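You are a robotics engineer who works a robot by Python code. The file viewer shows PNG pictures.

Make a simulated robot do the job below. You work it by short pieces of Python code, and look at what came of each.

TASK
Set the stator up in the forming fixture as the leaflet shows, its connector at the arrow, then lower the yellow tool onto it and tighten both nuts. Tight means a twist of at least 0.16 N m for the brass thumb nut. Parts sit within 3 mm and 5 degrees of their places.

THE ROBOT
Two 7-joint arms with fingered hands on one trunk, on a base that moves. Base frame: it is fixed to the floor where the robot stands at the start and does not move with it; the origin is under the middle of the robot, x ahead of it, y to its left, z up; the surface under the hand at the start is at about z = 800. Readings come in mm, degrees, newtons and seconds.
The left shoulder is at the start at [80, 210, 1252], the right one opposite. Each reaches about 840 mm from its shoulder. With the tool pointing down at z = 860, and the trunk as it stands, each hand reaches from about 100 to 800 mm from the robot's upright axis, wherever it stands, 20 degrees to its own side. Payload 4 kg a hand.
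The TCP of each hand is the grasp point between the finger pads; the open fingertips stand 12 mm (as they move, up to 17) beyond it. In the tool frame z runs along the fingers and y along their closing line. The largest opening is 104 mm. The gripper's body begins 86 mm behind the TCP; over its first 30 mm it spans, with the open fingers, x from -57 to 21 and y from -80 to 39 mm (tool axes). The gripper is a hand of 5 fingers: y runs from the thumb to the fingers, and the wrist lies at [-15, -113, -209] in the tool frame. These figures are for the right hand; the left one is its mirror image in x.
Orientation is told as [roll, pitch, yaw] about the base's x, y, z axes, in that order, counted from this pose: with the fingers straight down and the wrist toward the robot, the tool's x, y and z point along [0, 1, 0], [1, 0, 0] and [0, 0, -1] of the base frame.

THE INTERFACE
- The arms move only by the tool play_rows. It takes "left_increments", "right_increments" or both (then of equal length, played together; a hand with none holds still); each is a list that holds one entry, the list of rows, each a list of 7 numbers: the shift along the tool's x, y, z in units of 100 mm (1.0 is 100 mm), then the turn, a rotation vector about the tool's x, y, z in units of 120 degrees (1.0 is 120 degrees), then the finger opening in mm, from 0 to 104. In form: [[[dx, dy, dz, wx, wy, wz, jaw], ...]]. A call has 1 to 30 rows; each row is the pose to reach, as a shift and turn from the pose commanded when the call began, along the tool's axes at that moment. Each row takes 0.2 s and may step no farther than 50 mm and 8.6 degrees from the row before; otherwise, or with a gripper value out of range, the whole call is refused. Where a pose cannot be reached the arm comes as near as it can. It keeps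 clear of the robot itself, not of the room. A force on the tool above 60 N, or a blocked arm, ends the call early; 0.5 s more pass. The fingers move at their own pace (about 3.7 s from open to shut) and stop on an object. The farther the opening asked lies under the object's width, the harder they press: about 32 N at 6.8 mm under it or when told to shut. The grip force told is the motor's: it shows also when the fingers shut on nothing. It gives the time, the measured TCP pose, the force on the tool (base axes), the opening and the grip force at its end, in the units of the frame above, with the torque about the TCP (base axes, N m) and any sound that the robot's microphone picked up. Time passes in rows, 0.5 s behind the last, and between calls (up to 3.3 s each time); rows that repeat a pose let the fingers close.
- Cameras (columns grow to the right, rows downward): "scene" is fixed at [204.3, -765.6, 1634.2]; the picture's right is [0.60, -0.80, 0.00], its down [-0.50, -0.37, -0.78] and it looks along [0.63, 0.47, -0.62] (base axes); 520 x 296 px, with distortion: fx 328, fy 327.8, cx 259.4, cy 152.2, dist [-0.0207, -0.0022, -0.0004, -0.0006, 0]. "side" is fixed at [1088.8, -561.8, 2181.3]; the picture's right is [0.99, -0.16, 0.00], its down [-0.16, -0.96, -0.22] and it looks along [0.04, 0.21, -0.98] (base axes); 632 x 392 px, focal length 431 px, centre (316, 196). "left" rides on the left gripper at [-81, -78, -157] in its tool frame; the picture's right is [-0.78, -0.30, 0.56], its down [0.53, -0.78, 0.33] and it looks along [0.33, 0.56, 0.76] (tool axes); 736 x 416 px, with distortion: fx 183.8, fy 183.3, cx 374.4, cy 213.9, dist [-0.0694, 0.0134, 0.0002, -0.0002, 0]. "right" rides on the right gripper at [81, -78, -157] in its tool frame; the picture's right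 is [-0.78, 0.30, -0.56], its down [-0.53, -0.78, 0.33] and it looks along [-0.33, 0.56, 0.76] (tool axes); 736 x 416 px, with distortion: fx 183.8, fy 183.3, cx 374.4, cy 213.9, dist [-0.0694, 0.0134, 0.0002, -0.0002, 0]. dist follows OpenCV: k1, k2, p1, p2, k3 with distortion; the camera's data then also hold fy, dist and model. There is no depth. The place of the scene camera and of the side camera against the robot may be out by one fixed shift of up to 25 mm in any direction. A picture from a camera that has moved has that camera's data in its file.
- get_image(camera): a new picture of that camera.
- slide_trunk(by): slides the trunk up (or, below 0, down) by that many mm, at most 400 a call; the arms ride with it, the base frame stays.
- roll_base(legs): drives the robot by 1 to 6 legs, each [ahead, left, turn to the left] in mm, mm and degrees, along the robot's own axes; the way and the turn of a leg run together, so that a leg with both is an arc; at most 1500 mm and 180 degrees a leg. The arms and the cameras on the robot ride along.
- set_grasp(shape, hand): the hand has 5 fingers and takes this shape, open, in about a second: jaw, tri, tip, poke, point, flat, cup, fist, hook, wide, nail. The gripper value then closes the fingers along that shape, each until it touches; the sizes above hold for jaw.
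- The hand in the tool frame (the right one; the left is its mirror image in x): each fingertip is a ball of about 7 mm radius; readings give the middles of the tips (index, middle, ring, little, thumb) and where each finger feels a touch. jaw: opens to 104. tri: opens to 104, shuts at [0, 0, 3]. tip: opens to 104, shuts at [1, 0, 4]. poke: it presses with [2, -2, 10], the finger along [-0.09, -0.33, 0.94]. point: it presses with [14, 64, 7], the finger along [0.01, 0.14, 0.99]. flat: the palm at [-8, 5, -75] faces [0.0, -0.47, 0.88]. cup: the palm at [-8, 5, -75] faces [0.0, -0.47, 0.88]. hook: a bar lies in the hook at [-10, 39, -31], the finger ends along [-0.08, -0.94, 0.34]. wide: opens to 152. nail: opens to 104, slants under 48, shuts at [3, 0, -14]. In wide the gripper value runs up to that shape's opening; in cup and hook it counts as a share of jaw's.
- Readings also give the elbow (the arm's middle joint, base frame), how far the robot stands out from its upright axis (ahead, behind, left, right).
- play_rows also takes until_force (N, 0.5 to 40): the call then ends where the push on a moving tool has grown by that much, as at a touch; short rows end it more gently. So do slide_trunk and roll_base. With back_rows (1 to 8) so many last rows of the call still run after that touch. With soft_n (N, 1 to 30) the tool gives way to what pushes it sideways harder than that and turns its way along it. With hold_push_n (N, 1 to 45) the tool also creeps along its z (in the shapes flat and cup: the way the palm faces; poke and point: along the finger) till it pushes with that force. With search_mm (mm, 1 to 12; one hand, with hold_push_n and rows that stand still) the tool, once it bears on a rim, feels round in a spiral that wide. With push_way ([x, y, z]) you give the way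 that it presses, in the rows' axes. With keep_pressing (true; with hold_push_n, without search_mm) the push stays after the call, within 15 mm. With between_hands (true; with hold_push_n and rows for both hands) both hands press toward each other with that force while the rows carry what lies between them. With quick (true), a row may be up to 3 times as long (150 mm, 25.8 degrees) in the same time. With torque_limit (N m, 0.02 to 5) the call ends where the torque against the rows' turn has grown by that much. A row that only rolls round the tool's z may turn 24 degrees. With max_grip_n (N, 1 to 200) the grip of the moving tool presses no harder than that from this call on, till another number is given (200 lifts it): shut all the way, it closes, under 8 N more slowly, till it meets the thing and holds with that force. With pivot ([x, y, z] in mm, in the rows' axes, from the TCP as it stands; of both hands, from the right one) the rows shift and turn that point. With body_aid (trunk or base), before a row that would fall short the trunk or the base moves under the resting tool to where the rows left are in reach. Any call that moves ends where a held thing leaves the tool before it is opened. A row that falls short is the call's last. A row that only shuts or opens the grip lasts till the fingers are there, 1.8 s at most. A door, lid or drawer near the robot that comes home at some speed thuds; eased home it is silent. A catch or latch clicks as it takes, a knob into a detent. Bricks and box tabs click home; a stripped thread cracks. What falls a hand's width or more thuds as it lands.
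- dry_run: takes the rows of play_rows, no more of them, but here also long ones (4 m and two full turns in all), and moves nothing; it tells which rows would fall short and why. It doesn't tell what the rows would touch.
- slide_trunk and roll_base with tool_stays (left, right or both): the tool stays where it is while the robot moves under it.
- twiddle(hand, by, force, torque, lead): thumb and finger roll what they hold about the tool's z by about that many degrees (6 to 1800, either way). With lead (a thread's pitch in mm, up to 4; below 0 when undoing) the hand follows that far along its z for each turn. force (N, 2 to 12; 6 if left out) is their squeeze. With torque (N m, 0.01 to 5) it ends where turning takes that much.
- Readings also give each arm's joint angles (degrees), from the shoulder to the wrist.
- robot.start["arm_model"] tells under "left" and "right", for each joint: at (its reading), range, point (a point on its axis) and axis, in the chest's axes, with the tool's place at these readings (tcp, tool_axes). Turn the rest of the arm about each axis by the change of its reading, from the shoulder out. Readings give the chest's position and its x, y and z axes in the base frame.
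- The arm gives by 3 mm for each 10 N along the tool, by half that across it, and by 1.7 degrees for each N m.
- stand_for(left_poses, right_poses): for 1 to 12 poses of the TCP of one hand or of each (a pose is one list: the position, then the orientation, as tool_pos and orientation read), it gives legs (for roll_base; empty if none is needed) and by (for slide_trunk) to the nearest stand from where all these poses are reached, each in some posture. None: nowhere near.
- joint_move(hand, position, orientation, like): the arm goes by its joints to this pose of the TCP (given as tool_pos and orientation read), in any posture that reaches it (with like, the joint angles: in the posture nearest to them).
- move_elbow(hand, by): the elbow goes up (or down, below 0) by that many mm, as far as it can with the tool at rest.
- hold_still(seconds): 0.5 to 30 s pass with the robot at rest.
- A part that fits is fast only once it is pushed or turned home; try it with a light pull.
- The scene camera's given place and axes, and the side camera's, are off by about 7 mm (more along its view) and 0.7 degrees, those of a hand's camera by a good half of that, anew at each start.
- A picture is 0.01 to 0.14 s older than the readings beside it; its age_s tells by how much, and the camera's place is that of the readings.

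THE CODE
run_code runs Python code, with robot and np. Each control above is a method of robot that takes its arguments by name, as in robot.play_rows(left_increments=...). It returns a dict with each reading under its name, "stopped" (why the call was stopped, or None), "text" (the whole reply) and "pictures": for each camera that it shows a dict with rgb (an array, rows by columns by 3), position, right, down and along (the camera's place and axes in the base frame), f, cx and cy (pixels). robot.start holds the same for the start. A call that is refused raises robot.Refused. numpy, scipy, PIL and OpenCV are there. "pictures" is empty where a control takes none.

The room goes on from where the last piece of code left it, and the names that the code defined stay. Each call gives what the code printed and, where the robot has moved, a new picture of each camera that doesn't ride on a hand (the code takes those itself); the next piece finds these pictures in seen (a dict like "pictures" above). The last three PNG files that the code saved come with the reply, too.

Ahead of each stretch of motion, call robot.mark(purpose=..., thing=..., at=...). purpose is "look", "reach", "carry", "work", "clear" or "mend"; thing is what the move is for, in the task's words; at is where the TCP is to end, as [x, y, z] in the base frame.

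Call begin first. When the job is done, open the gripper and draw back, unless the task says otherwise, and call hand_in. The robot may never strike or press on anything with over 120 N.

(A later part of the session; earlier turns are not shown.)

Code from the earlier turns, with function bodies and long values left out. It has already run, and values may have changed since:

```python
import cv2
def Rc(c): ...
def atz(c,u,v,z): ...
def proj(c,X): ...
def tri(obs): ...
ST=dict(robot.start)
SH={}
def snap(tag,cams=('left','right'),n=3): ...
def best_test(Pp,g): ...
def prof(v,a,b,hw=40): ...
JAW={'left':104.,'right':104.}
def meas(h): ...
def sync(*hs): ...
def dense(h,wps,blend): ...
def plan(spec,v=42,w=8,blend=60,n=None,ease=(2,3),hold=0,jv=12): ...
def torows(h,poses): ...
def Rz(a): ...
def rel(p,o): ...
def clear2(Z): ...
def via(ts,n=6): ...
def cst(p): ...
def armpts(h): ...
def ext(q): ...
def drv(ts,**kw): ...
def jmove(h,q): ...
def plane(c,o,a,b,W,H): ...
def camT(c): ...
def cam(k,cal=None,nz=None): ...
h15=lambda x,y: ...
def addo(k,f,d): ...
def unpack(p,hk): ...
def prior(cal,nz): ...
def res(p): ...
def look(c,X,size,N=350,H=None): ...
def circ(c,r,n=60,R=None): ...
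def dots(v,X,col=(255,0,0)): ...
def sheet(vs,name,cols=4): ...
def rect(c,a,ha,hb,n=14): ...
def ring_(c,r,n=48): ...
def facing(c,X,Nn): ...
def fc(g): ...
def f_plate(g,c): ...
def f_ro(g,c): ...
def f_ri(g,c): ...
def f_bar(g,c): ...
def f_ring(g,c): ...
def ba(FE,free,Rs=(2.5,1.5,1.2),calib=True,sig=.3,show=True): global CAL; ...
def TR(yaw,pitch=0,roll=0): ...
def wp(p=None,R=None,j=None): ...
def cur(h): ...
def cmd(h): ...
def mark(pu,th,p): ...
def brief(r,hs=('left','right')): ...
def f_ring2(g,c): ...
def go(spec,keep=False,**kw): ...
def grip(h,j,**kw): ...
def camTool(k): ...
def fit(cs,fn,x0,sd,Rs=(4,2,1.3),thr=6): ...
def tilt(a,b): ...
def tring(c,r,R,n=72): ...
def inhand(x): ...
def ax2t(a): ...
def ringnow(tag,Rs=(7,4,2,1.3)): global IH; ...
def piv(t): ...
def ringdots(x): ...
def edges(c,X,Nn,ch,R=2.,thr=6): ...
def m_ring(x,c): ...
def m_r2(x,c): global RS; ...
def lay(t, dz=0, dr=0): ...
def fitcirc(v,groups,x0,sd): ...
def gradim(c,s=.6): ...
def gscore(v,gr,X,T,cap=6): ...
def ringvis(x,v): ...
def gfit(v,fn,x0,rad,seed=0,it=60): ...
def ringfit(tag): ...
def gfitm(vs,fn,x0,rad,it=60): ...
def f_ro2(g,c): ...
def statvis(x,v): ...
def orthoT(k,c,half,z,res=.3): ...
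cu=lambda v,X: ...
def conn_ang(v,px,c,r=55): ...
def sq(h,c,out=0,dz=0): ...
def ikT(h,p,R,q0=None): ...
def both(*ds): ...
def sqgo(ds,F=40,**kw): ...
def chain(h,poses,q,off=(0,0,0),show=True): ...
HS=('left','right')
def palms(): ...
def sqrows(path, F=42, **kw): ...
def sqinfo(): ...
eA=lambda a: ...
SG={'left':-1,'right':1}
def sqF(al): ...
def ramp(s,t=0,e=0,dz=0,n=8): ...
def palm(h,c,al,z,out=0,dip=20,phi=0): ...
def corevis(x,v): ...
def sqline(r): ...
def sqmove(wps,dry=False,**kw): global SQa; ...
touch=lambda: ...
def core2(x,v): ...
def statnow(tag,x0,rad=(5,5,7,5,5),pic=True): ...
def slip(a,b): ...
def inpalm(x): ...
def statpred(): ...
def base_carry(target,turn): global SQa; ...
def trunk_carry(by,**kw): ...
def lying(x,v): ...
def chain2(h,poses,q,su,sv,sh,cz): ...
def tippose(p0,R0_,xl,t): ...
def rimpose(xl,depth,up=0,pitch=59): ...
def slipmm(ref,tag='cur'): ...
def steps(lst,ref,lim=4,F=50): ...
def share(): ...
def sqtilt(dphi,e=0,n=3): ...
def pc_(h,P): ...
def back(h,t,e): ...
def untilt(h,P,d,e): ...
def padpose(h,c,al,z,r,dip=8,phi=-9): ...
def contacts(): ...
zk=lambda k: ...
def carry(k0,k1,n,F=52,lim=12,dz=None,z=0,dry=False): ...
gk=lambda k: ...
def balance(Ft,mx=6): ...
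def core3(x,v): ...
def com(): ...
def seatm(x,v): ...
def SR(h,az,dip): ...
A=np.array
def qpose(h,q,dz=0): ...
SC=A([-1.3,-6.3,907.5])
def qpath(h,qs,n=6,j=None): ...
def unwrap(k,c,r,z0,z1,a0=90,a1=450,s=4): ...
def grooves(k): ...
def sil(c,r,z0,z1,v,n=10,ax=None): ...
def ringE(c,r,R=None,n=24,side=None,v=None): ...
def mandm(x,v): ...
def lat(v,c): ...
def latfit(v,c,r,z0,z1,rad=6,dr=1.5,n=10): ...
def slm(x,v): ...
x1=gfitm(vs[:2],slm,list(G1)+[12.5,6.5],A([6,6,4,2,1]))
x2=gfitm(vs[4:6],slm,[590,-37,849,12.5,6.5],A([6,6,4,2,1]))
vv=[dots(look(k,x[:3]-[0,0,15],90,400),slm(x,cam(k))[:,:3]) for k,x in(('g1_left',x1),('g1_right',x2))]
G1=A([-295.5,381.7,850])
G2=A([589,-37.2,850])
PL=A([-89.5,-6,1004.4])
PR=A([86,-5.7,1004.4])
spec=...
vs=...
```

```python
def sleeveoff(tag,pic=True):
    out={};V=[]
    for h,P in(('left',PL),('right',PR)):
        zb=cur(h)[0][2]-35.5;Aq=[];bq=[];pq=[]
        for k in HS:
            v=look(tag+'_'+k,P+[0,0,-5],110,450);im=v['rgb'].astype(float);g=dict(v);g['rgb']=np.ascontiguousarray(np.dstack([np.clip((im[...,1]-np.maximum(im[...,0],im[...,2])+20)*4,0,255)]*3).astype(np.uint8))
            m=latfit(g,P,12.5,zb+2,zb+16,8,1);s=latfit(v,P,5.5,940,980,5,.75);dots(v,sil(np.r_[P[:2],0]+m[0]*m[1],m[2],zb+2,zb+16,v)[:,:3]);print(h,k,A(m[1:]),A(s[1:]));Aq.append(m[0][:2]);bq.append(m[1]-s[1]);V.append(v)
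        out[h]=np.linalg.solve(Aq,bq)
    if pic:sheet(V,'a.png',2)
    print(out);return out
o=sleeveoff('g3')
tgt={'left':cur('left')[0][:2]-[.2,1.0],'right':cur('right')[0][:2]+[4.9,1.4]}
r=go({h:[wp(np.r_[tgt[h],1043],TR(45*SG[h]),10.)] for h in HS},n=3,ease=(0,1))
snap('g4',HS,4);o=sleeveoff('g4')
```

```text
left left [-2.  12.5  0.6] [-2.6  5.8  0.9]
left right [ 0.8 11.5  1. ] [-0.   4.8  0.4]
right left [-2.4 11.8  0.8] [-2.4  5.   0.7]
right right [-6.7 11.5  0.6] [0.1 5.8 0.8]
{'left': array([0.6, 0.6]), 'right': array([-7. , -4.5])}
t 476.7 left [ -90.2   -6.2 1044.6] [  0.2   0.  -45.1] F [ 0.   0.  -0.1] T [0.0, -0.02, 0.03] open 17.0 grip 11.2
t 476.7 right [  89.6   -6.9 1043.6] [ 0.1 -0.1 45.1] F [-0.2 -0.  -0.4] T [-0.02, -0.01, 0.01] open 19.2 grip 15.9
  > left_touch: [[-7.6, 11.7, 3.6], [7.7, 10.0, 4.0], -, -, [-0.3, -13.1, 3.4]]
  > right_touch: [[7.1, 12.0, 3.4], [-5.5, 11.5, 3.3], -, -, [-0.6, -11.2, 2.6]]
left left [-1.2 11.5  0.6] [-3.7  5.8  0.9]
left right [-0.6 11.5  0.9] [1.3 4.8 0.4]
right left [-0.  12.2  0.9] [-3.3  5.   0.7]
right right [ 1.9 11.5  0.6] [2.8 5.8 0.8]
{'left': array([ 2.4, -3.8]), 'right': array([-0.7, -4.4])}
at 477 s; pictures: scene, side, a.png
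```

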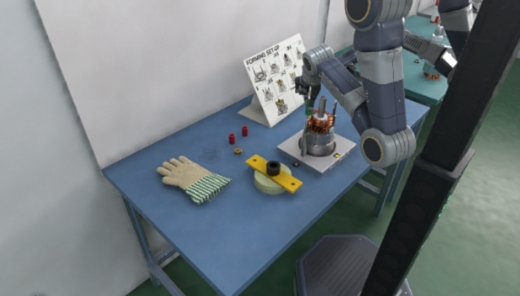

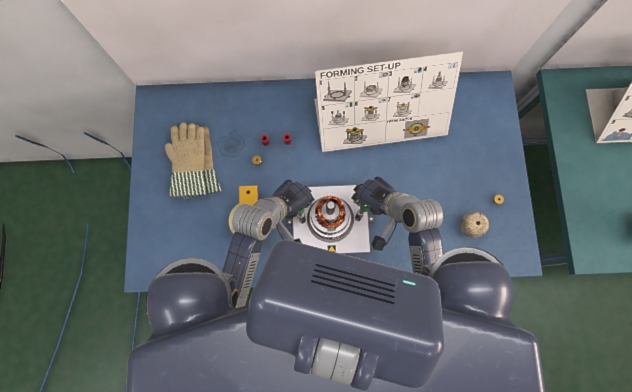

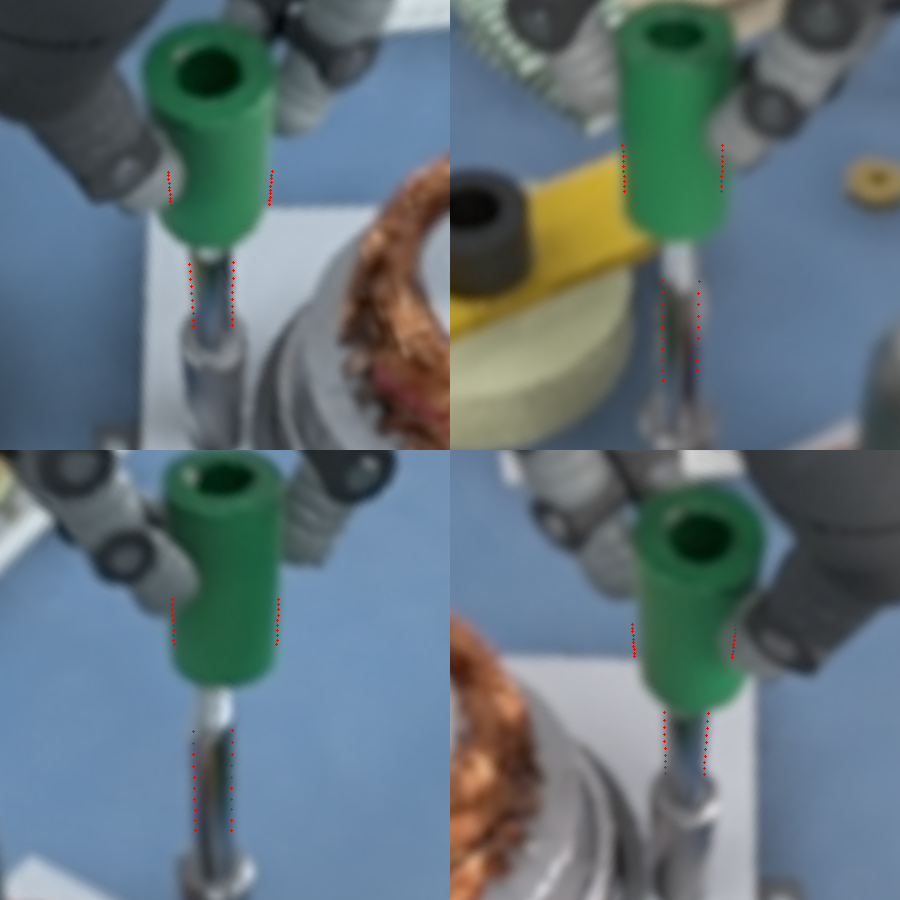

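```python
tgt={'left':cur('left')[0][:2]+[-.3,1.2],'right':cur('right')[0][:2]+[-1.9,1.3]}
r=go({h:[wp(np.r_[tgt[h],1042],TR(45*SG[h]),10.),wp(np.r_[tgt[h],1005],TR(45*SG[h]),10.)] for h in HS},v=4,blend=1,ease=(0,0),until_force=3)
snap('g5',HS,4)
sheet([look('g5_'+k,P+[0,0,-15],120,450) for P in(PL,PR) for k in HS],'a.png',2)
```

```text
t 479.1 left [ -91.    -3.8 1004.4] [  0.2   0.1 -45.1] F [ 0.2 -0.8 -0.2] T [-0.01, 0.02, 0.0] open 17.0 grip 11.1
t 479.1 right [  88.4   -6.7 1004.9] [ 0.  -0.1 45.2] F [-1.   1.9 -0.4] T [0.05, -0.04, 0.02] open 19.2 grip 16.3
  > left_touch: [[-7.8, 10.5, 4.3], [7.1, 10.2, 4.4], -, -, [-1.6, -13.0, 3.3]]
  > right_touch: [[6.3, 11.4, 3.4], [-6.4, 12.1, 3.6], -, -, [0.1, -10.9, 2.3]]
at 479 s; pictures: scene, side, a.png
```

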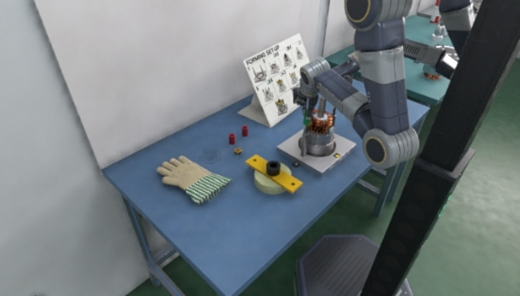

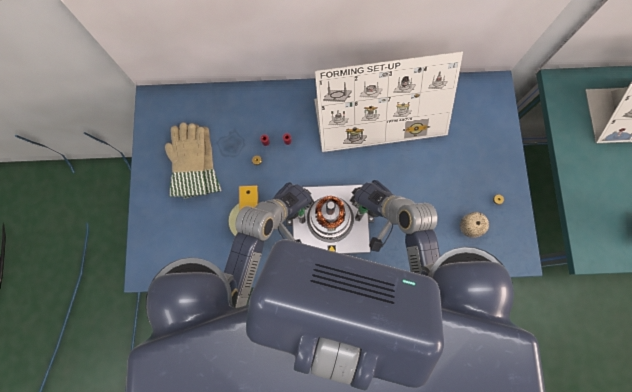

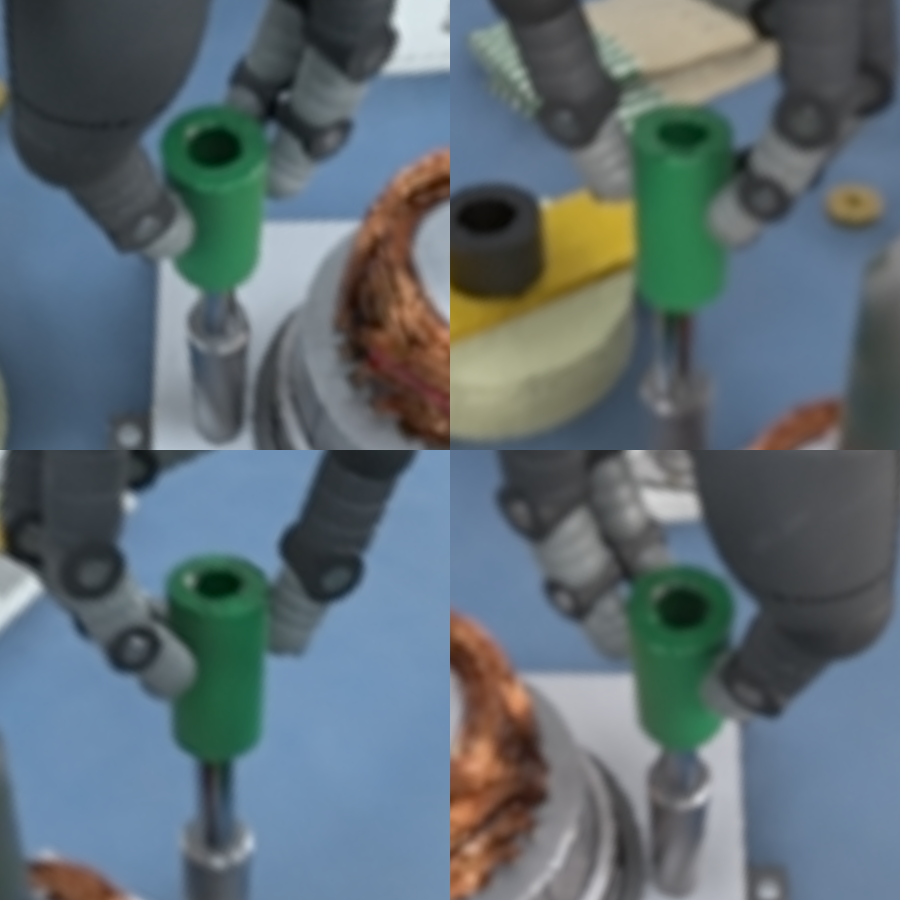

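```python
tgt={'left':cur('left')[0][:2]+[0,-.4],'right':cur('right')[0][:2]+[-.5,.9]}
r=go({h:[wp(np.r_[tgt[h],948],TR(45*SG[h]),10.)] for h in HS},v=5,ease=(0,0),until_force=3.5)
snap('g6',HS,4)
sheet([look('g6_'+k,P+[0,0,-45],130,450) for P in(PL,PR) for k in HS],'a.png',2)
```

```text
ENDED EARLY/OFF ['left', 'right']
t 481.8 left [-89.3  -4.8 961.1] [ -0.4   0.1 -44.7] F [-0.2 -0.5 -0.7] T [0.01, -0.02, -0.01] open 17.0 grip 12.8
t 481.8 right [ 88.2  -3.9 961.1] [ 0.1  0.2 45.2] F [-0.   0.1  0.1] T [0.02, -0.02, 0.04] open 19.3 grip 16.1
  > left_touch: [[-7.4, 13.1, 4.4], [6.5, 9.8, 4.2], -, -, [-0.9, -12.6, 3.3]]
  > right_touch: [[6.6, 12.2, 2.9], [-6.0, 11.7, 3.8], -, -, [-0.1, -11.0, 3.0]]
  > stopped in row 11 (right hand): the force on the tool changed by as much as was asked; the commanded pose now lies on the row's line, as far along as the tool got
at 482 s; pictures: scene, side, a.png
```

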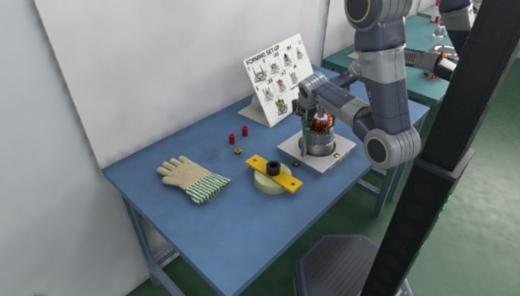

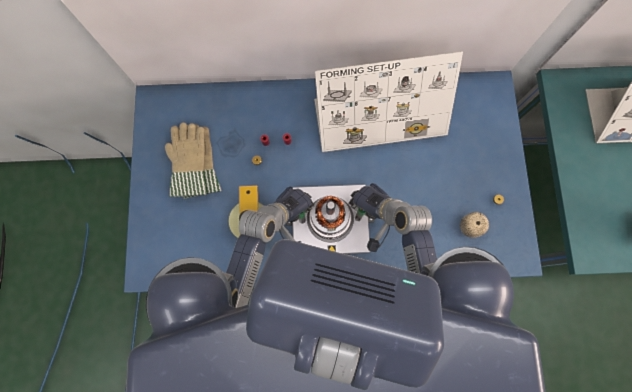

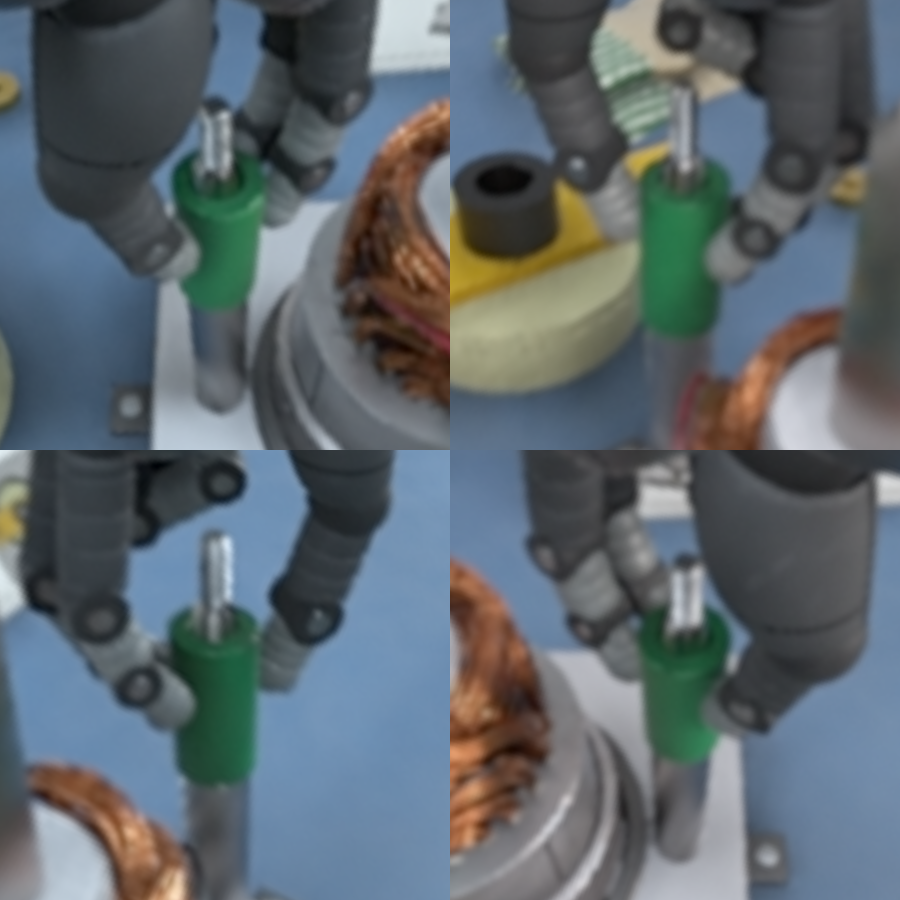

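```python
P0={h:cur(h)[0] for h in HS};mark('clear','green sleeves',P0['left']+[0,0,70])
r=go({h:[wp(P0[h]-[0,0,.5],None,40.)] for h in HS},jv=16,ease=(0,0),max_grip_n=200)
YT=A([-256,-1.7,876.]);N2=A([540,39,812.])
spec={'left':[wp(P0['left']+[0,0,72],TR(-45),46.),wp([-190,-4,1030],TR(-15),60.),wp(YT+[0,0,70],TR(25),72.),wp(YT+[0,0,25],TR(30),72.)],'right':[wp(P0['right']+[0,0,72],TR(45),46.),wp([250,10,1030],TR(15),50.),wp(N2+[-20,0,130],TR(-35),50.),wp(N2+[0,0,50],TR(-40),50.)]}
if all(ST[h+'_opening']>33 for h in HS) and go(spec,dry=True,blend=20)['text'].startswith('every'):
    mark('reach','yellow tool',YT-[0,0,16])
    r=go(spec,blend=20)
    snap('t0',('left','right','side','scene'),3)
    vs=[look('t0_left',YT-[0,0,30],280,600),look('t0_right',N2,90,600)];dots(vs[0],circ(YT,22.5,36));dots(vs[1],circ(N2,15,36));sheet(vs,'a.png',2)
```

```text
t 484.5 left [-89.6  -5.9 961.4] [ -0.4   0.1 -44.7] F [-0.4 -1.1 -0.7] T [0.01, 0.0, 0.0] open 38.4 grip 0.0
t 484.5 right [ 88.6  -3.6 960.6] [ 0.2  0.4 45.2] F [-0.   0.3  0.1] T [-0.04, -0.02, -0.04] open 40.8 grip 0.0
dry 17 every row is in reach
left fingertips at the last pose, as now bent (base frame): [[901.0, -285.0, 896.0], [884.0, -292.0, 896.0], [882.0, -330.0, 956.0], [873.0, -336.0, 962.0], [914.0, -339.0, 897.0]]
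right fingertips at the last pose, as now bent (base frame): [[1711.0, -350.0, 859.0], [1724.0, -363.0, 859.0], [1709.0, -398.0, 917.0], [1716.0, -407.0, 924.0], [1677.0, -393.0, 859.0]]
t 488.4 left [-256.8   -2.2  900.1] [ 0.  -0.2 29.6] F [ 0.8  0.3 -0.2] T [-0.0, 0.04, 0.01] open 73.3 grip 0.0
t 488.4 right [542.9  36.1 862.3] [  0.1  -0.2 -40.3] F [ 0.6  0.3 -1.1] T [0.01, 0.03, -0.01] open 49.8 grip 0.1
at 488 s; pictures: scene, side, a.png
```

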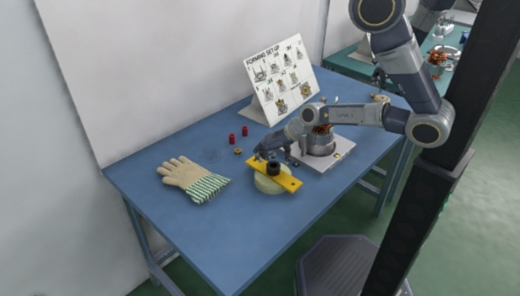

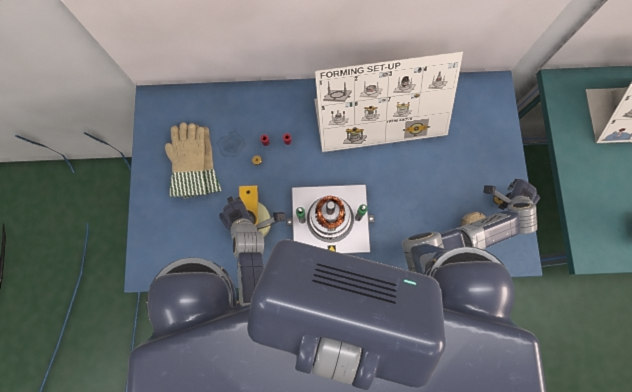

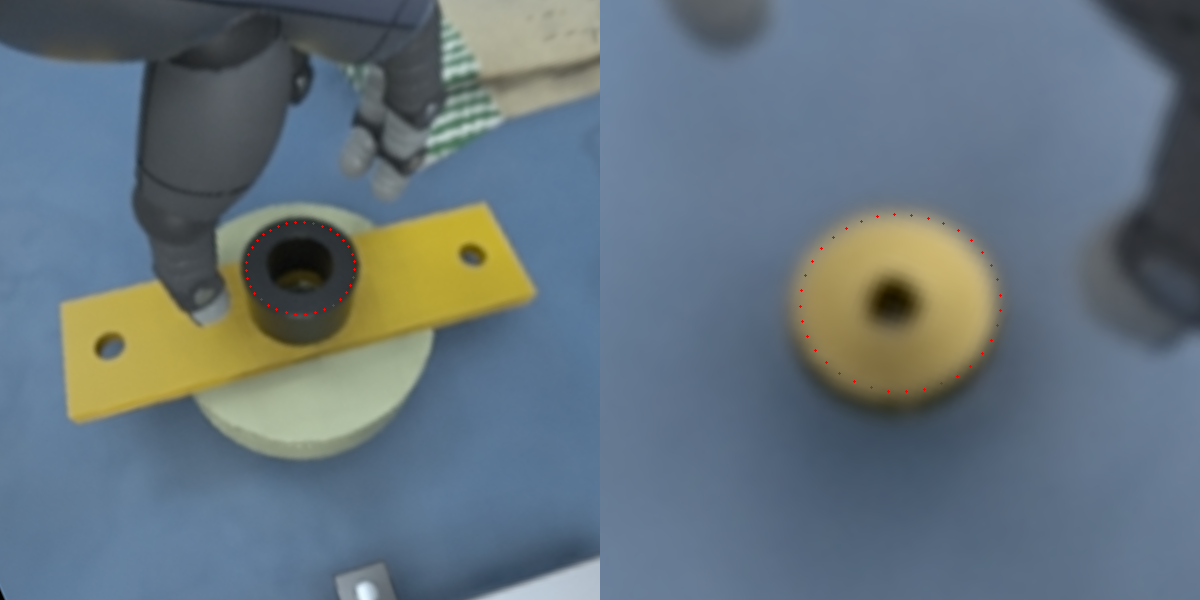

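```python
h1,h2=atz(vs[0],110,346,846),atz(vs[0],473,254,846);print(h1,h2,np.linalg.norm(h2-h1),(h1+h2)/2,np.degrees(np.arctan2(*(h2-h1)[1::-1])),'knob',atz(vs[0],300,265,876),'nut',atz(vs[1],292,300,811))
N1=A([-234,202,811.])
ks=('g3_right','m5_right','y0_left','m2_left','m0_left','m0_right');vn=[look(k,N1-[0,0,5],70,300) for k in ks]
def nutm(x,v):return np.vstack([ringE(x[:3],x[3],side=-1,v=v),ringE([x[0],x[1],800.5],x[3],side=1,v=v),ringE(x[:3],3.6,n=8)])
for v in vn:dots(v,nutm([-234,202,811,16],v)[:,:3])
sheet(vn,'a.png',3)
```

```text
[-255.9  -89.4  846. ] [-258.3   86.9  846. ] 176.3462664765246 [-257.1   -1.2  846. ] 90.78138585281646 knob [-256.3   -1.6  876. ] nut [540.4  40.3 811. ]
at 488 s; pictures: a.png
```

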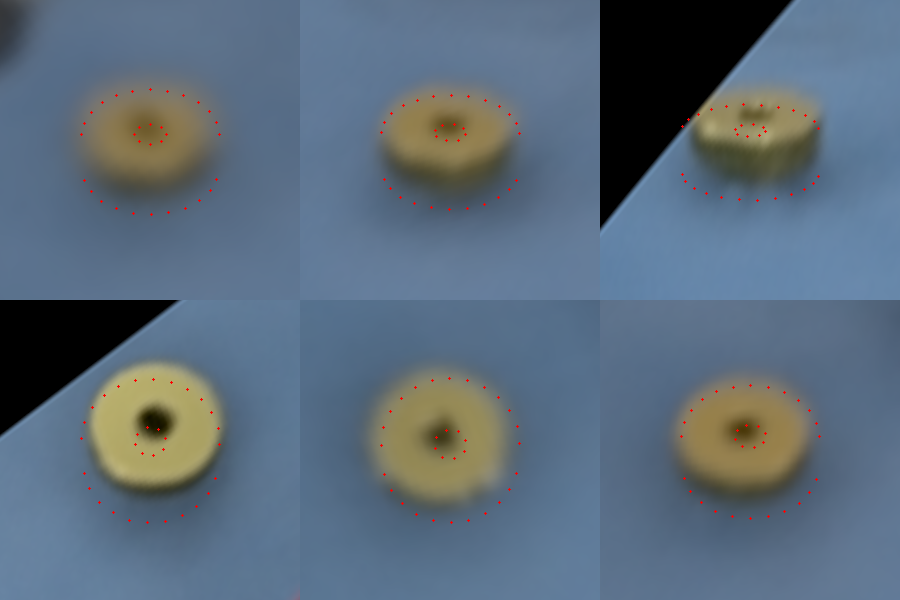

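```python
X,e=tri([(v,*p) for v,p in zip(vn,((150,122),(150,125),(155,114),(155,122),(141,134),(144,129)))]);print(X,np.round(e,1));N1=X
N2=atz(vs[1],292,300,X[2]);print(N2)
mark('reach','brass nut',N2)
r=brief(robot.set_grasp(shape='tip',hand='right'),('right',));JAW['right']=104.;print(ST['right_fingertips'])
YT=A([-256.7,-1.4,876.])
r=go({'left':[wp([YT[0],YT[1],860],TR(30),60.)],'right':[wp([N2[0],N2[1],826],TR(-40),46.)]},v=12,ease=(1,2));print(ST['left_fingertips'],ST['right_fingertips'])
snap('t1',HS,3);vs=[look('t1_left',YT-[0,0,20],160,600),look('t1_right',N2,90,600)];dots(vs[0],circ(YT,24,36));dots(vs[1],circ(N2,15.5,36));sheet(vs,'a.png',2)
```

```text
[-235.7  202.5  813.4] [0.9 1.4 2.  2.3 0.9 1. ]
[539.1  40.1 813.4]
t 489.3 right [542.8  36.1 862.2] [  0.1  -0.2 -40.2] F [-0.   0.2 -0.1] T [0.04, -0.0, 0.05] open 93.5 grip 0.0
[[0.6, 57.9, 3.8], [-9.7, -2.7, -44.4], [-25.4, -6.7, -54.8], [-36.1, -8.4, -62.1], [0.4, -59.4, 2.4]]
t 492.1 left [-254.8   -0.5  859. ] [ 0.1 -0.2 30.1] F [ 0.8 -0.9 -0.3] T [0.01, -0.01, 0.03] open 59.8 grip 0.1
t 492.1 right [538.1  39.4 826.3] [  0.1  -0.1 -40.2] F [-0.4 -0.7 -0.5] T [0.0, 0.0, -0.01] open 45.3 grip 0.0
[[-8.4, 37.0, 4.3], [8.7, 37.2, 3.8], [25.6, -6.8, -54.9], [35.9, -8.5, -62.0], [-0.4, -37.9, 2.5]] [[0.3, 30.2, 3.8], [-9.1, -4.2, -46.7], [-24.7, -7.4, -55.9], [-37.5, -8.5, -62.6], [-0.5, -31.2, 2.9]]
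at 492 s; pictures: scene, side, a.png
```

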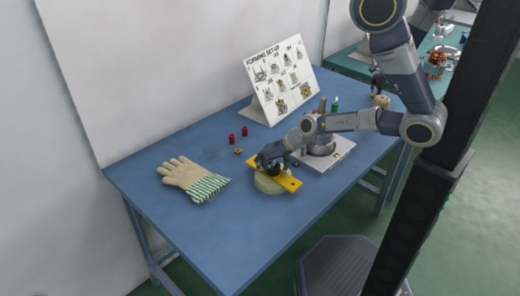

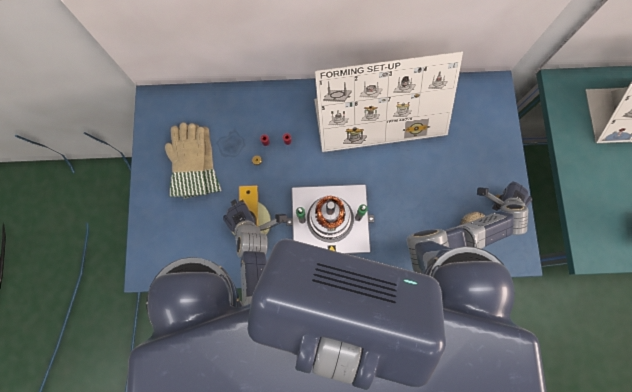

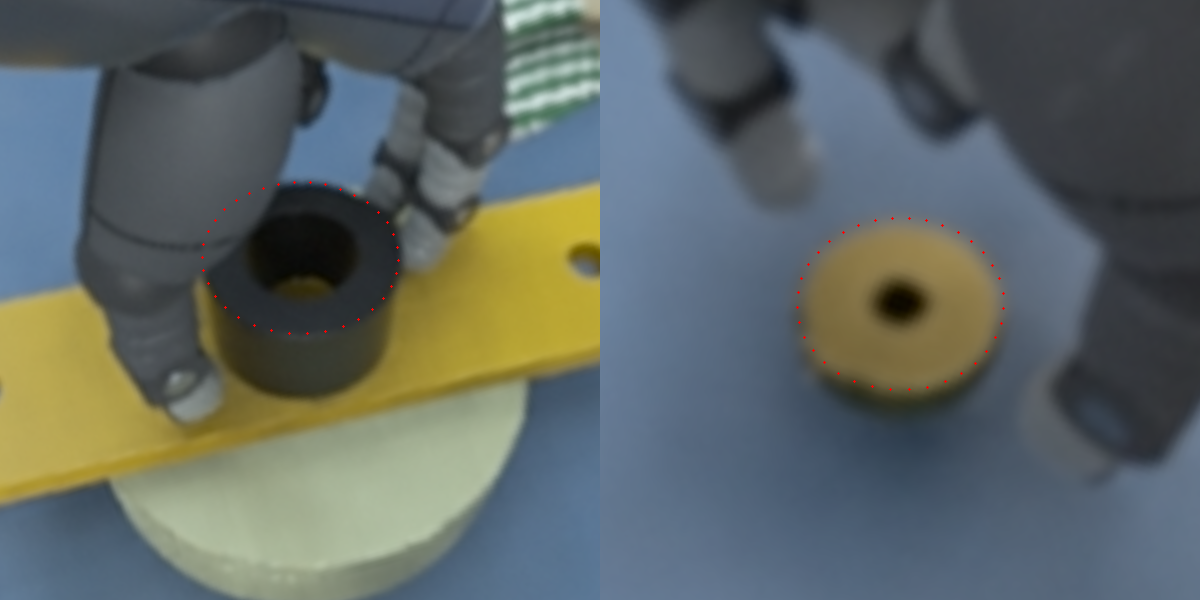

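```python
mark('reach','yellow tool',YT-[0,0,16])
p,R=cur('left');p=p+[-1,-.5,0]
r=go({'left':[wp(p,R,30.)]},jv=1000,ease=(0,0),hold=4);print(ST['left_fingertips']);snap('t2',('left',),2)
mark('carry','yellow tool',[SC[0],SC[1],996])
r=go({'left':[wp(p+[0,0,20],R,30.)]},v=7,ease=(1,1),keep=True);print(ST['left_fingertips']);snap('t3',('left','scene'),2)
def flow(k0,k1,X):
    a,b=[cv2.cvtColor(SH[k]['rgb'].astype(np.uint8),cv2.COLOR_RGB2GRAY) for k in(k0,k1)]
    p0=proj(cam(k0),A(X)).astype(np.float32)[:,None];q,st,_=cv2.calcOpticalFlowPyrLK(a,b,p0,None,winSize=(15,15),maxLevel=2);return (q-p0)[:,0]
print(flow('t2_left','t3_left',[h1,h2,YT+[13,0,0]]))
sheet([look(k,YT-[0,0,30],300,500) for k in('t2_left','t3_left','t3_scene')],'a.png',3)
```

```text
t 493.6 left [-255.9   -0.7  858.8] [ 0.1 -0.1 30.1] F [-0.3  0.2  0.3] T [-0.0, 0.02, 0.0] open 37.1 grip 31.7
  > left_mean force: [-0.02, -0.65, 0.08]
  > left_touch: [[-8.1, 23.9, 3.9], [7.0, 23.1, 3.5], -, -, [-0.7, -23.8, 2.4]]
  > right_mean force: [0.03, 0.09, -0.04]
[[-8.8, 27.4, 3.5], [9.1, 27.1, 3.2], [25.1, -7.2, -62.6], [35.8, -7.2, -67.7], [-0.1, -28.9, 2.6]]
t 494.9 left [-255.9   -0.8  879.5] [ 0.1 -0.1 30. ] F [-0.8 -0.4 -6.4] T [0.02, 0.0, 0.0] open 36.0 grip 27.9
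  > left_touch: [[-8.3, 23.2, 3.6], [7.7, 23.0, 4.5], -, -, [-1.2, -24.8, 2.6]]
[[-8.8, 27.4, 3.5], [9.9, 26.8, 3.8], [24.9, -4.4, -64.5], [37.6, -5.9, -70.8], [-0.1, -28.9, 2.6]]
[[ 1.8  0.2]
 [-0.9  0.4]
 [ 0.1 -0.1]]
at 495 s; pictures: scene, side, a.png
```

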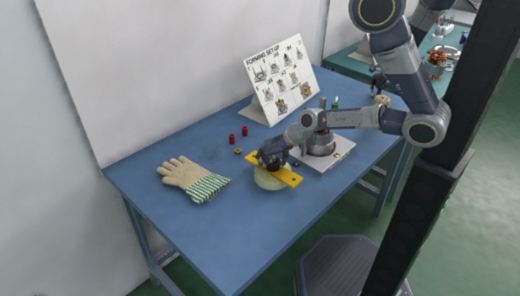

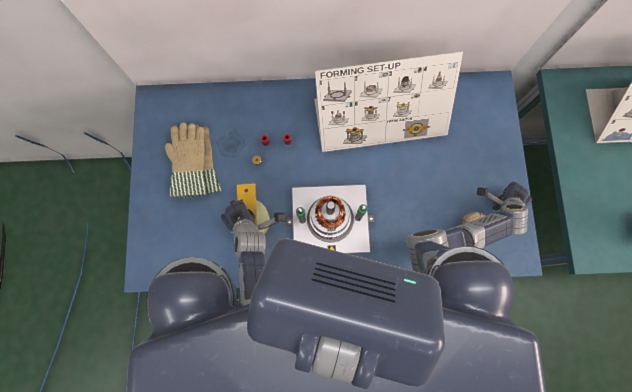

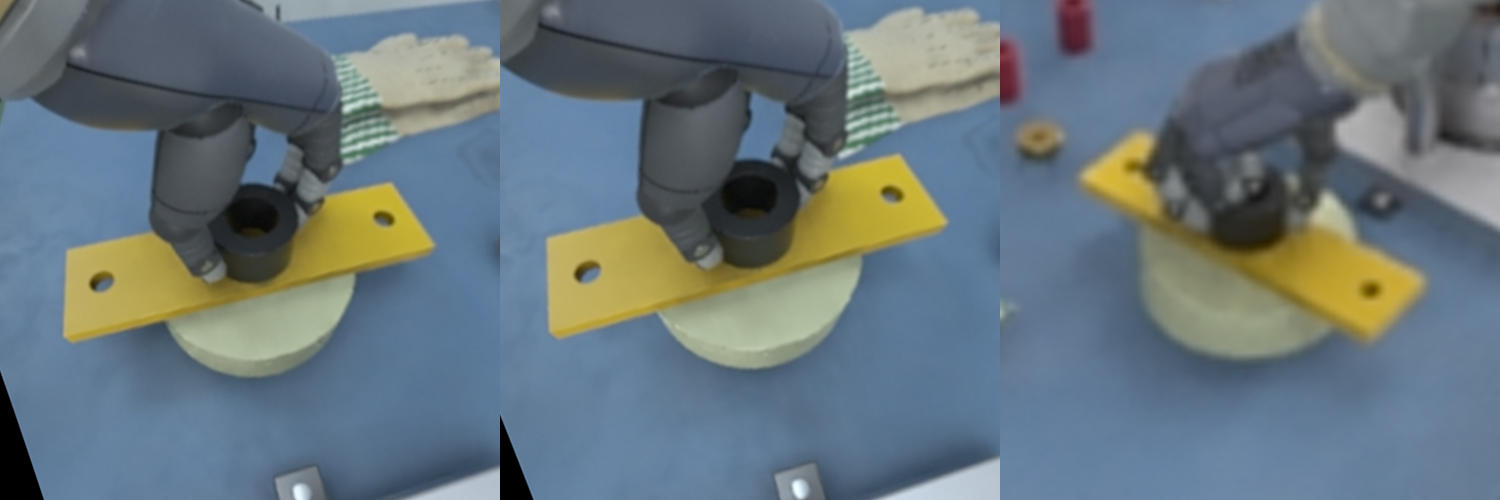

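```python
mark('reach','brass nut',N2)
N2=atz(vs[1],301,302,813.4);print(N2)
r=go({'right':[wp([N2[0],N2[1],812.8],TR(-40),39.)]},v=6,ease=(0,1),until_force=3)
r=go({'right':[wp(None,None,20.)]},jv=1000,ease=(0,0),hold=2,max_grip_n=8);print(ST['right_fingertips']);snap('t4',('right',),3)
spec={'left':[wp([-256,-1,1060],TR(-10),28.),wp([-190,-3,1118],TR(-40),28.),wp([SC[0],SC[1],1115],TR(-60.8),28.)],'right':[wp(N2+[0,0,110],TR(-35),20.),wp([400,70,990],TR(10),20.),wp([210,70,990],TR(70),20.)]}
if 22<ST['right_opening']<34 and go(spec,dry=True,blend=40)['text'].startswith('every'):
    mark('carry','yellow tool',[SC[0],SC[1],996])
    r=go(spec,blend=40,v=30,w=6.5,ease=(3,4));print(ST['left_fingertips'],ST['right_fingertips'])
snap('t5',('left','right','side','scene'),3)
vs=[look('t5_left',[SC[0],SC[1],1060],330,600),look('t5_right',[SC[0]+30,SC[1],1040],260,600),look('t4_right',N2,90,600),look('t5_right',cur('right')[0],90,600)]
for v in vs[:2]:dots(v,A([PL,PR]),(255,0,255))
sheet(vs,'a.png',2)
```

```text
[538.8  39.9 813.4]
t 496.0 right [536.3  39.9 812. ] [  0.1  -0.2 -39.8] F [-0.4  0.1 -0.1] T [-0.0, 0.04, -0.02] open 37.8 grip 0.1
  > left_touch: [[-7.8, 24.1, 3.7], [7.8, 23.1, 4.5], -, -, [-1.3, -24.0, 2.5]]
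t 497.9 right [536.2  39.6 812.1] [  0.1  -0.3 -39.8] F [0.2 0.4 0.8] T [0.04, -0.01, -0.02] open 23.2 grip 8.2
  > left_mean force: [0.19, -0.14, -6.23]
  > left_touch: [[-8.2, 24.5, 4.4], [7.8, 22.8, 3.9], -, -, [-0.3, -23.2, 2.9]]
  > right_mean force: [0.38, 0.09, 1.27]
  > right_touch: [[-0.4, 14.0, 5.7], -, -, -, [1.5, -14.9, 2.6]]
[[-0.2, 19.1, 3.9], [-8.3, -4.3, -55.8], [-23.9, -7.2, -63.1], [-35.7, -7.7, -69.0], [-0.6, -20.9, 2.6]]
dry 19 every row is in reach
left fingertips at the last pose, as now bent (base frame): [[1182.0, -347.0, 1113.0], [1174.0, -331.0, 1113.0], [1139.0, -328.0, 1181.0], [1133.0, -318.0, 1186.0], [1126.0, -360.0, 1113.0]]
right fingertips at the last pose, as now bent (base frame): [[1359.0, -289.0, 986.0], [1383.0, -292.0, 1046.0], [1393.0, -280.0, 1054.0], [1399.0, -269.0, 1059.0], [1395.0, -308.0, 987.0]]
t 503.2 left [  -4.    -4.6 1116.4] [ -0.2  -0.1 -60.7] F [-0.4 -0.3 -6. ] T [-0.01, -0.03, 0.0] open 35.1 grip 32.1
t 503.2 right [209.7  73.5 989.5] [ 0.6  0.2 70.1] F [ 0.3 -0.2 -0.6] T [0.0, -0.03, 0.01] open 23.0 grip 7.4
  > left_touch: [[-7.8, 23.5, 4.6], [8.0, 22.8, 4.3], -, -, [-0.3, -24.0, 2.5]]
  > right_touch: [[0.1, 13.5, 4.1], -, -, -, [0.7, -15.0, 3.8]]
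[[-8.8, 27.4, 3.5], [9.9, 26.8, 3.8], [24.9, -4.4, -64.5], [37.6, -5.9, -70.8], [2.0, -28.5, 3.0]] [[-0.2, 19.1, 3.9], [-8.1, -2.8, -59.3], [-25.0, -3.8, -66.2], [-36.1, -5.4, -71.4], [-0.6, -20.9, 2.6]]
at 503 s; pictures: scene, side, a.png
```

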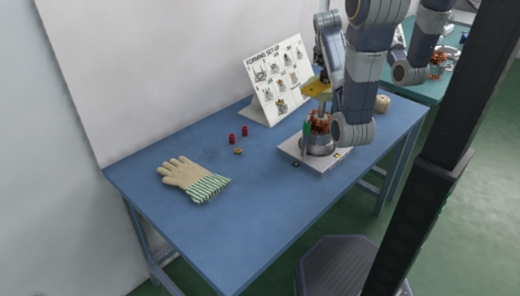

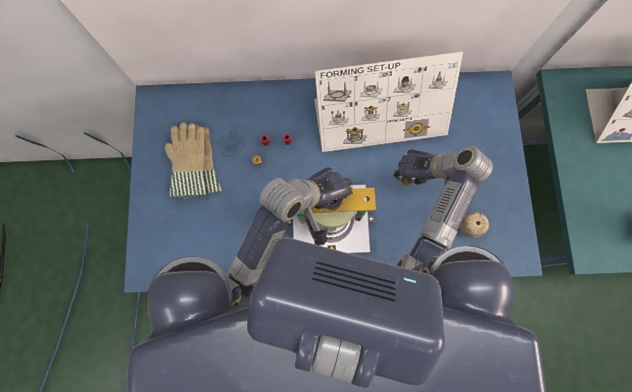

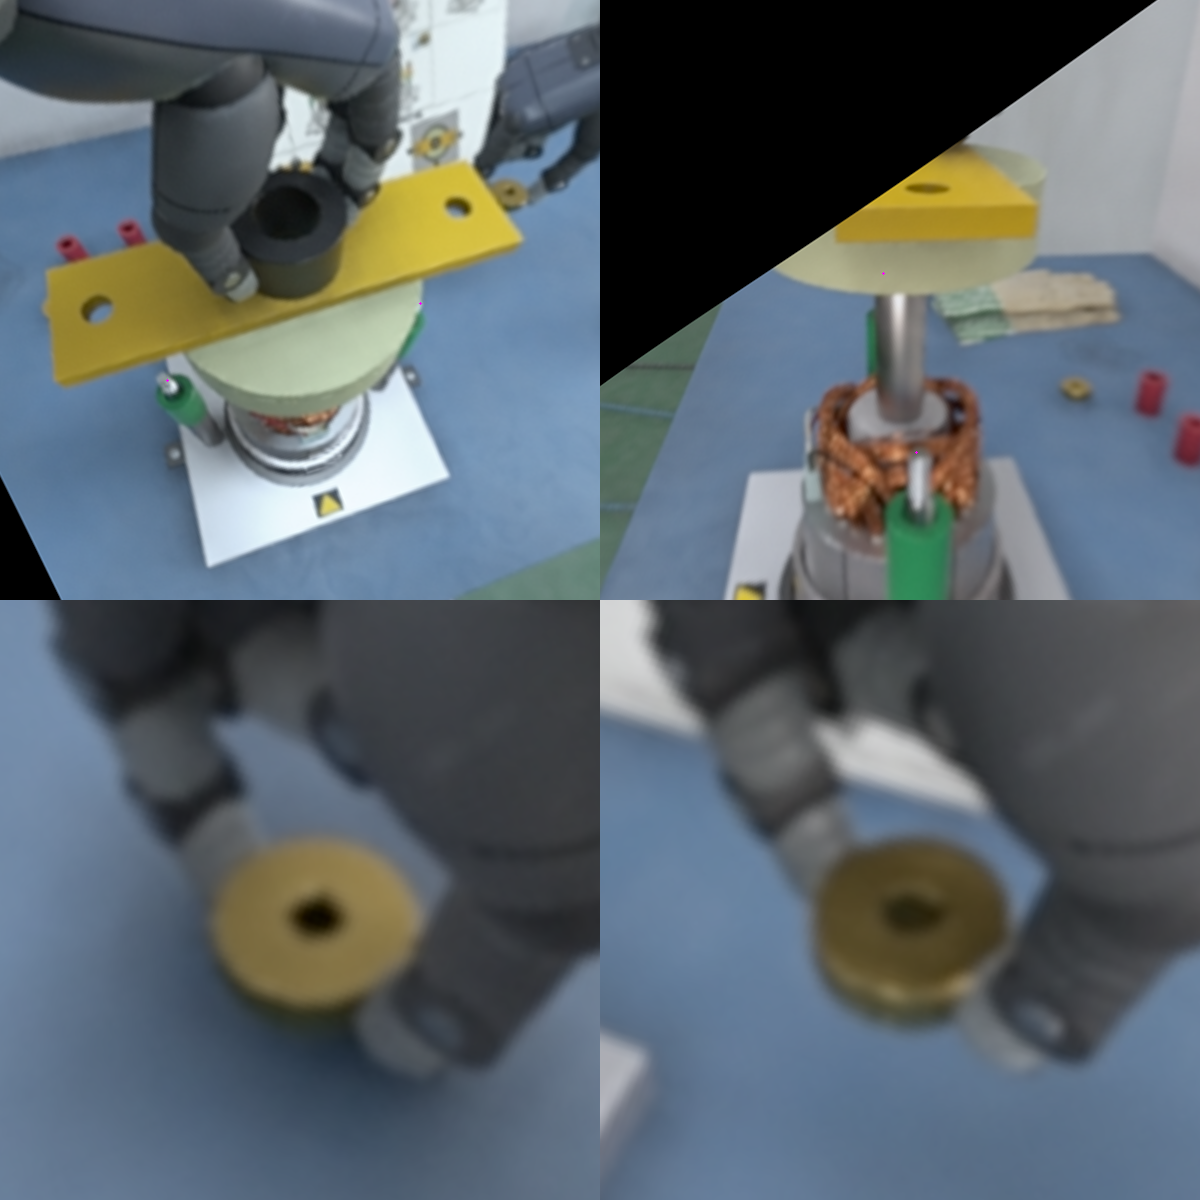

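```python
zt=cur('left')[0][2]-13
a,b=atz(vs[0],97,308,zt),atz(vs[0],457,207,zt);print(a,b,np.linalg.norm(b-a),(a+b)/2,np.degrees(np.arctan2(*(b-a)[1::-1])),'knob',atz(vs[0],288,211,zt+30))
print('right hole',tri([(vs[0],457,207),(vs[1],327,187)]))
print('corners',tri([(vs[0],472,160),(vs[1],436,206)]),tri([(vs[0],523,240),(vs[1],234,209)]))
v=look('t5_right',[SC[0]+30,SC[1],1000],200,600)
print('pin',latfit(v,SC,12.5,975,1010),'post',latfit(v,PR,4,985,1001,4,.5),'mandrel',latfit(v,SC,27.7,950,957))
print('left post in left cam',atz(vs[0],165,378,1004.4))
sheet([v],'a.png',1)
```

```text
[ -93.5   -4.7 1103.4] [  81.4   -3.2 1103.4] 174.94793703150145 [  -6.    -4.  1103.4] 0.486372513794235 knob [  -5.5   -3.5 1133.4]
right hole (array([  82. ,   -2.8, 1102.6]), [0.12625161843790766, 0.12625161843796442])
corners (array([ 105.1,   24. , 1102.2]), [0.1368290339573858, 0.13682903395736143]) (array([ 102.4,  -30.8, 1102.3]), [0.36184092602267864, 0.3618409260226539])
pin (array([0.1, 1. , 0. ]), np.float64(-0.0), np.float64(14.0), np.float64(0.49)) post (array([0.1, 1. , 0. ]), np.float64(1.5), np.float64(4.0), np.float64(0.83)) mandrel (array([0.1, 1. , 0. ]), np.float64(1.9), np.float64(27.2), np.float64(0.8))
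left post in left cam [ -90.6   -4.3 1004.4]
at 503 s; pictures: a.png
```

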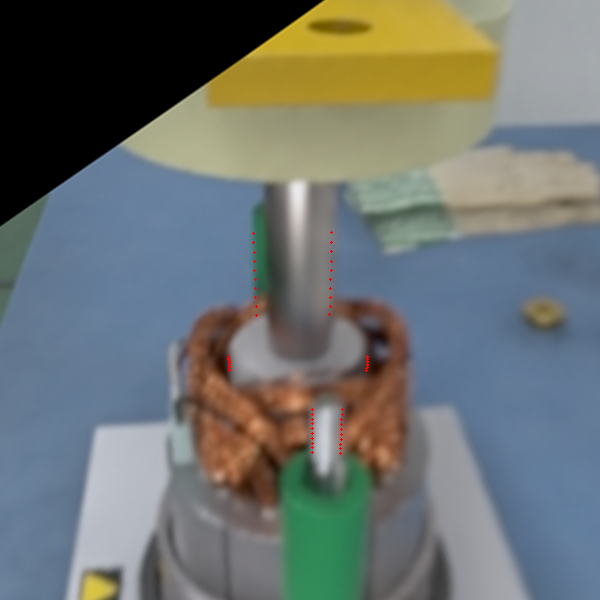

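```python
p,R=cur('left');p=p+[3.3,-.4,0];R=Rz(-.6)@R
r=go({'left':[wp([p[0],p[1],1108],R,28.),wp([p[0],p[1],1033],R,28.)]},v=5,blend=3,ease=(0,0),until_force=3.5)
snap('t6',HS,4)
vs=[look('t6_left',PL+[0,0,5],80,450),look('t6_left',PR+[0,0,5],80,450),look('t6_right',PR+[0,0,5],80,450),look('t6_right',[20,-5,1010],200,450)]
sheet(vs,'a.png',2)
```

```text
t 507.0 left [  -1.3   -3.7 1033.3] [ -0.2  -0.  -61.3] F [-1.9  0.3 -5.6] T [0.03, 0.07, 0.02] open 35.1 grip 32.1
  > left_touch: [[-7.8, 23.5, 4.4], [7.9, 23.7, 3.8], -, -, [-0.5, -23.5, 2.4]]
  > right_touch: [[0.2, 13.7, 3.8], -, -, -, [0.9, -15.2, 2.6]]
at 507 s; pictures: scene, side, a.png
```

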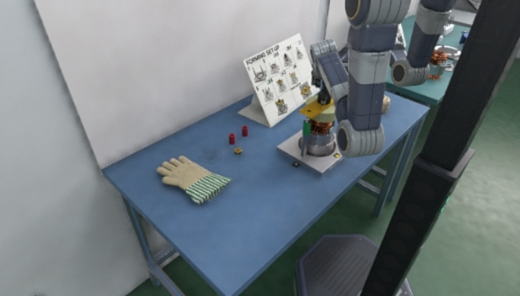

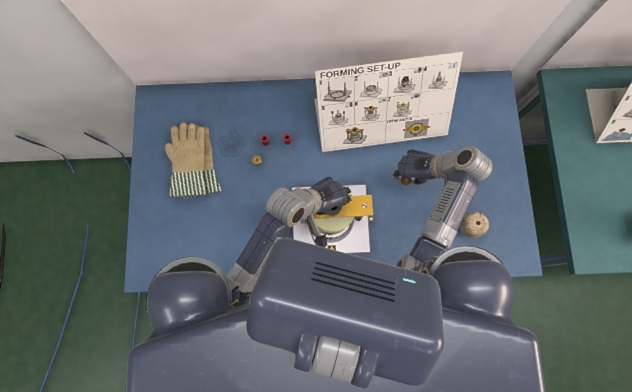

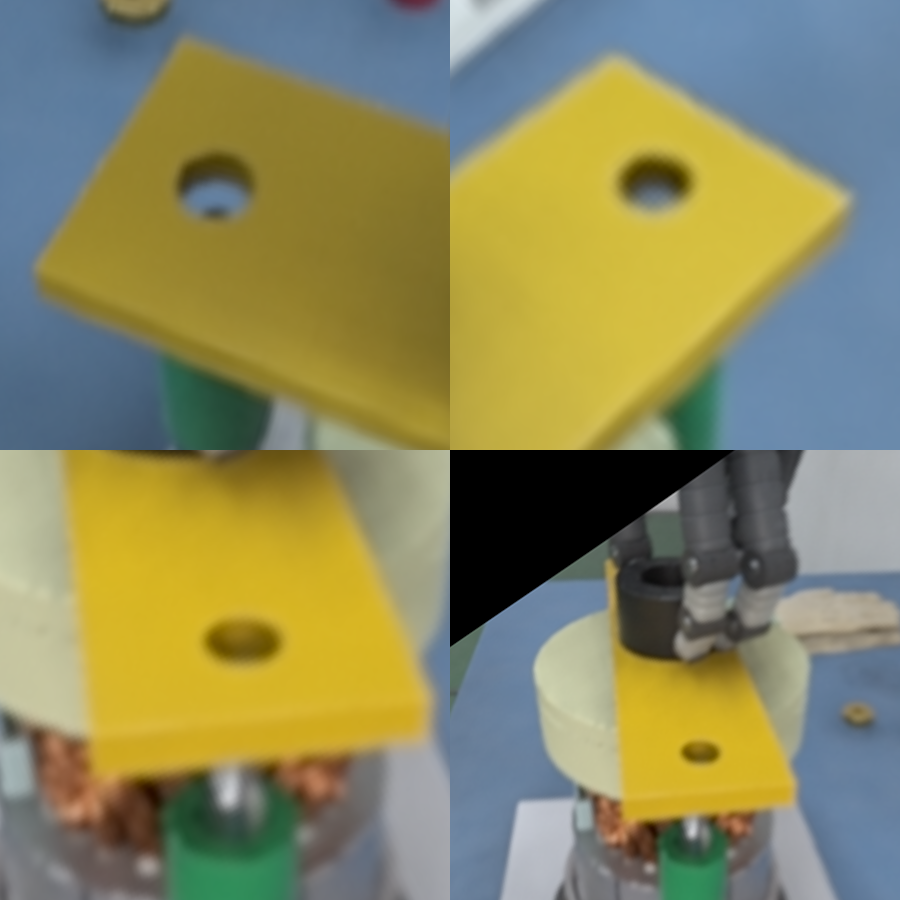

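```python
p,R=cur('left');p=p+[-.3,-.8,0];R=Rz(-.5)@R
r=go({'left':[wp([p[0],p[1],1031],R,28.),wp([p[0],p[1],990],R,28.)]},v=4,blend=1,ease=(0,0),until_force=5)
snap('t7',HS,4)
vs=[look('t7_left',PL+[0,0,-15],80,450),look('t7_left',PR+[0,0,-15],80,450),look('t7_right',PR+[0,0,-15],80,450),look('t7_right',[20,-5,980],200,450)]
sheet(vs,'a.png',2)
```

```text
ENDED EARLY/OFF []
t 509.7 left [  -2.3   -5.4 1000.1] [ -0.1  -0.2 -61.5] F [-1.5  0.8 -4.2] T [0.02, 0.03, 0.01] open 35.1 grip 31.8
  > left_touch: [[-7.9, 23.0, 3.3], [8.0, 22.9, 4.3], -, -, [0.0, -23.8, 2.5]]
  > right_touch: [[-0.1, 14.4, 4.0], -, -, -, [1.2, -14.6, 3.3]]
  > stopped in row 11 (left hand): the force on the tool changed by as much as was asked; the commanded pose now lies on the row's line, as far along as the tool got
at 510 s; pictures: scene, side, a.png
```

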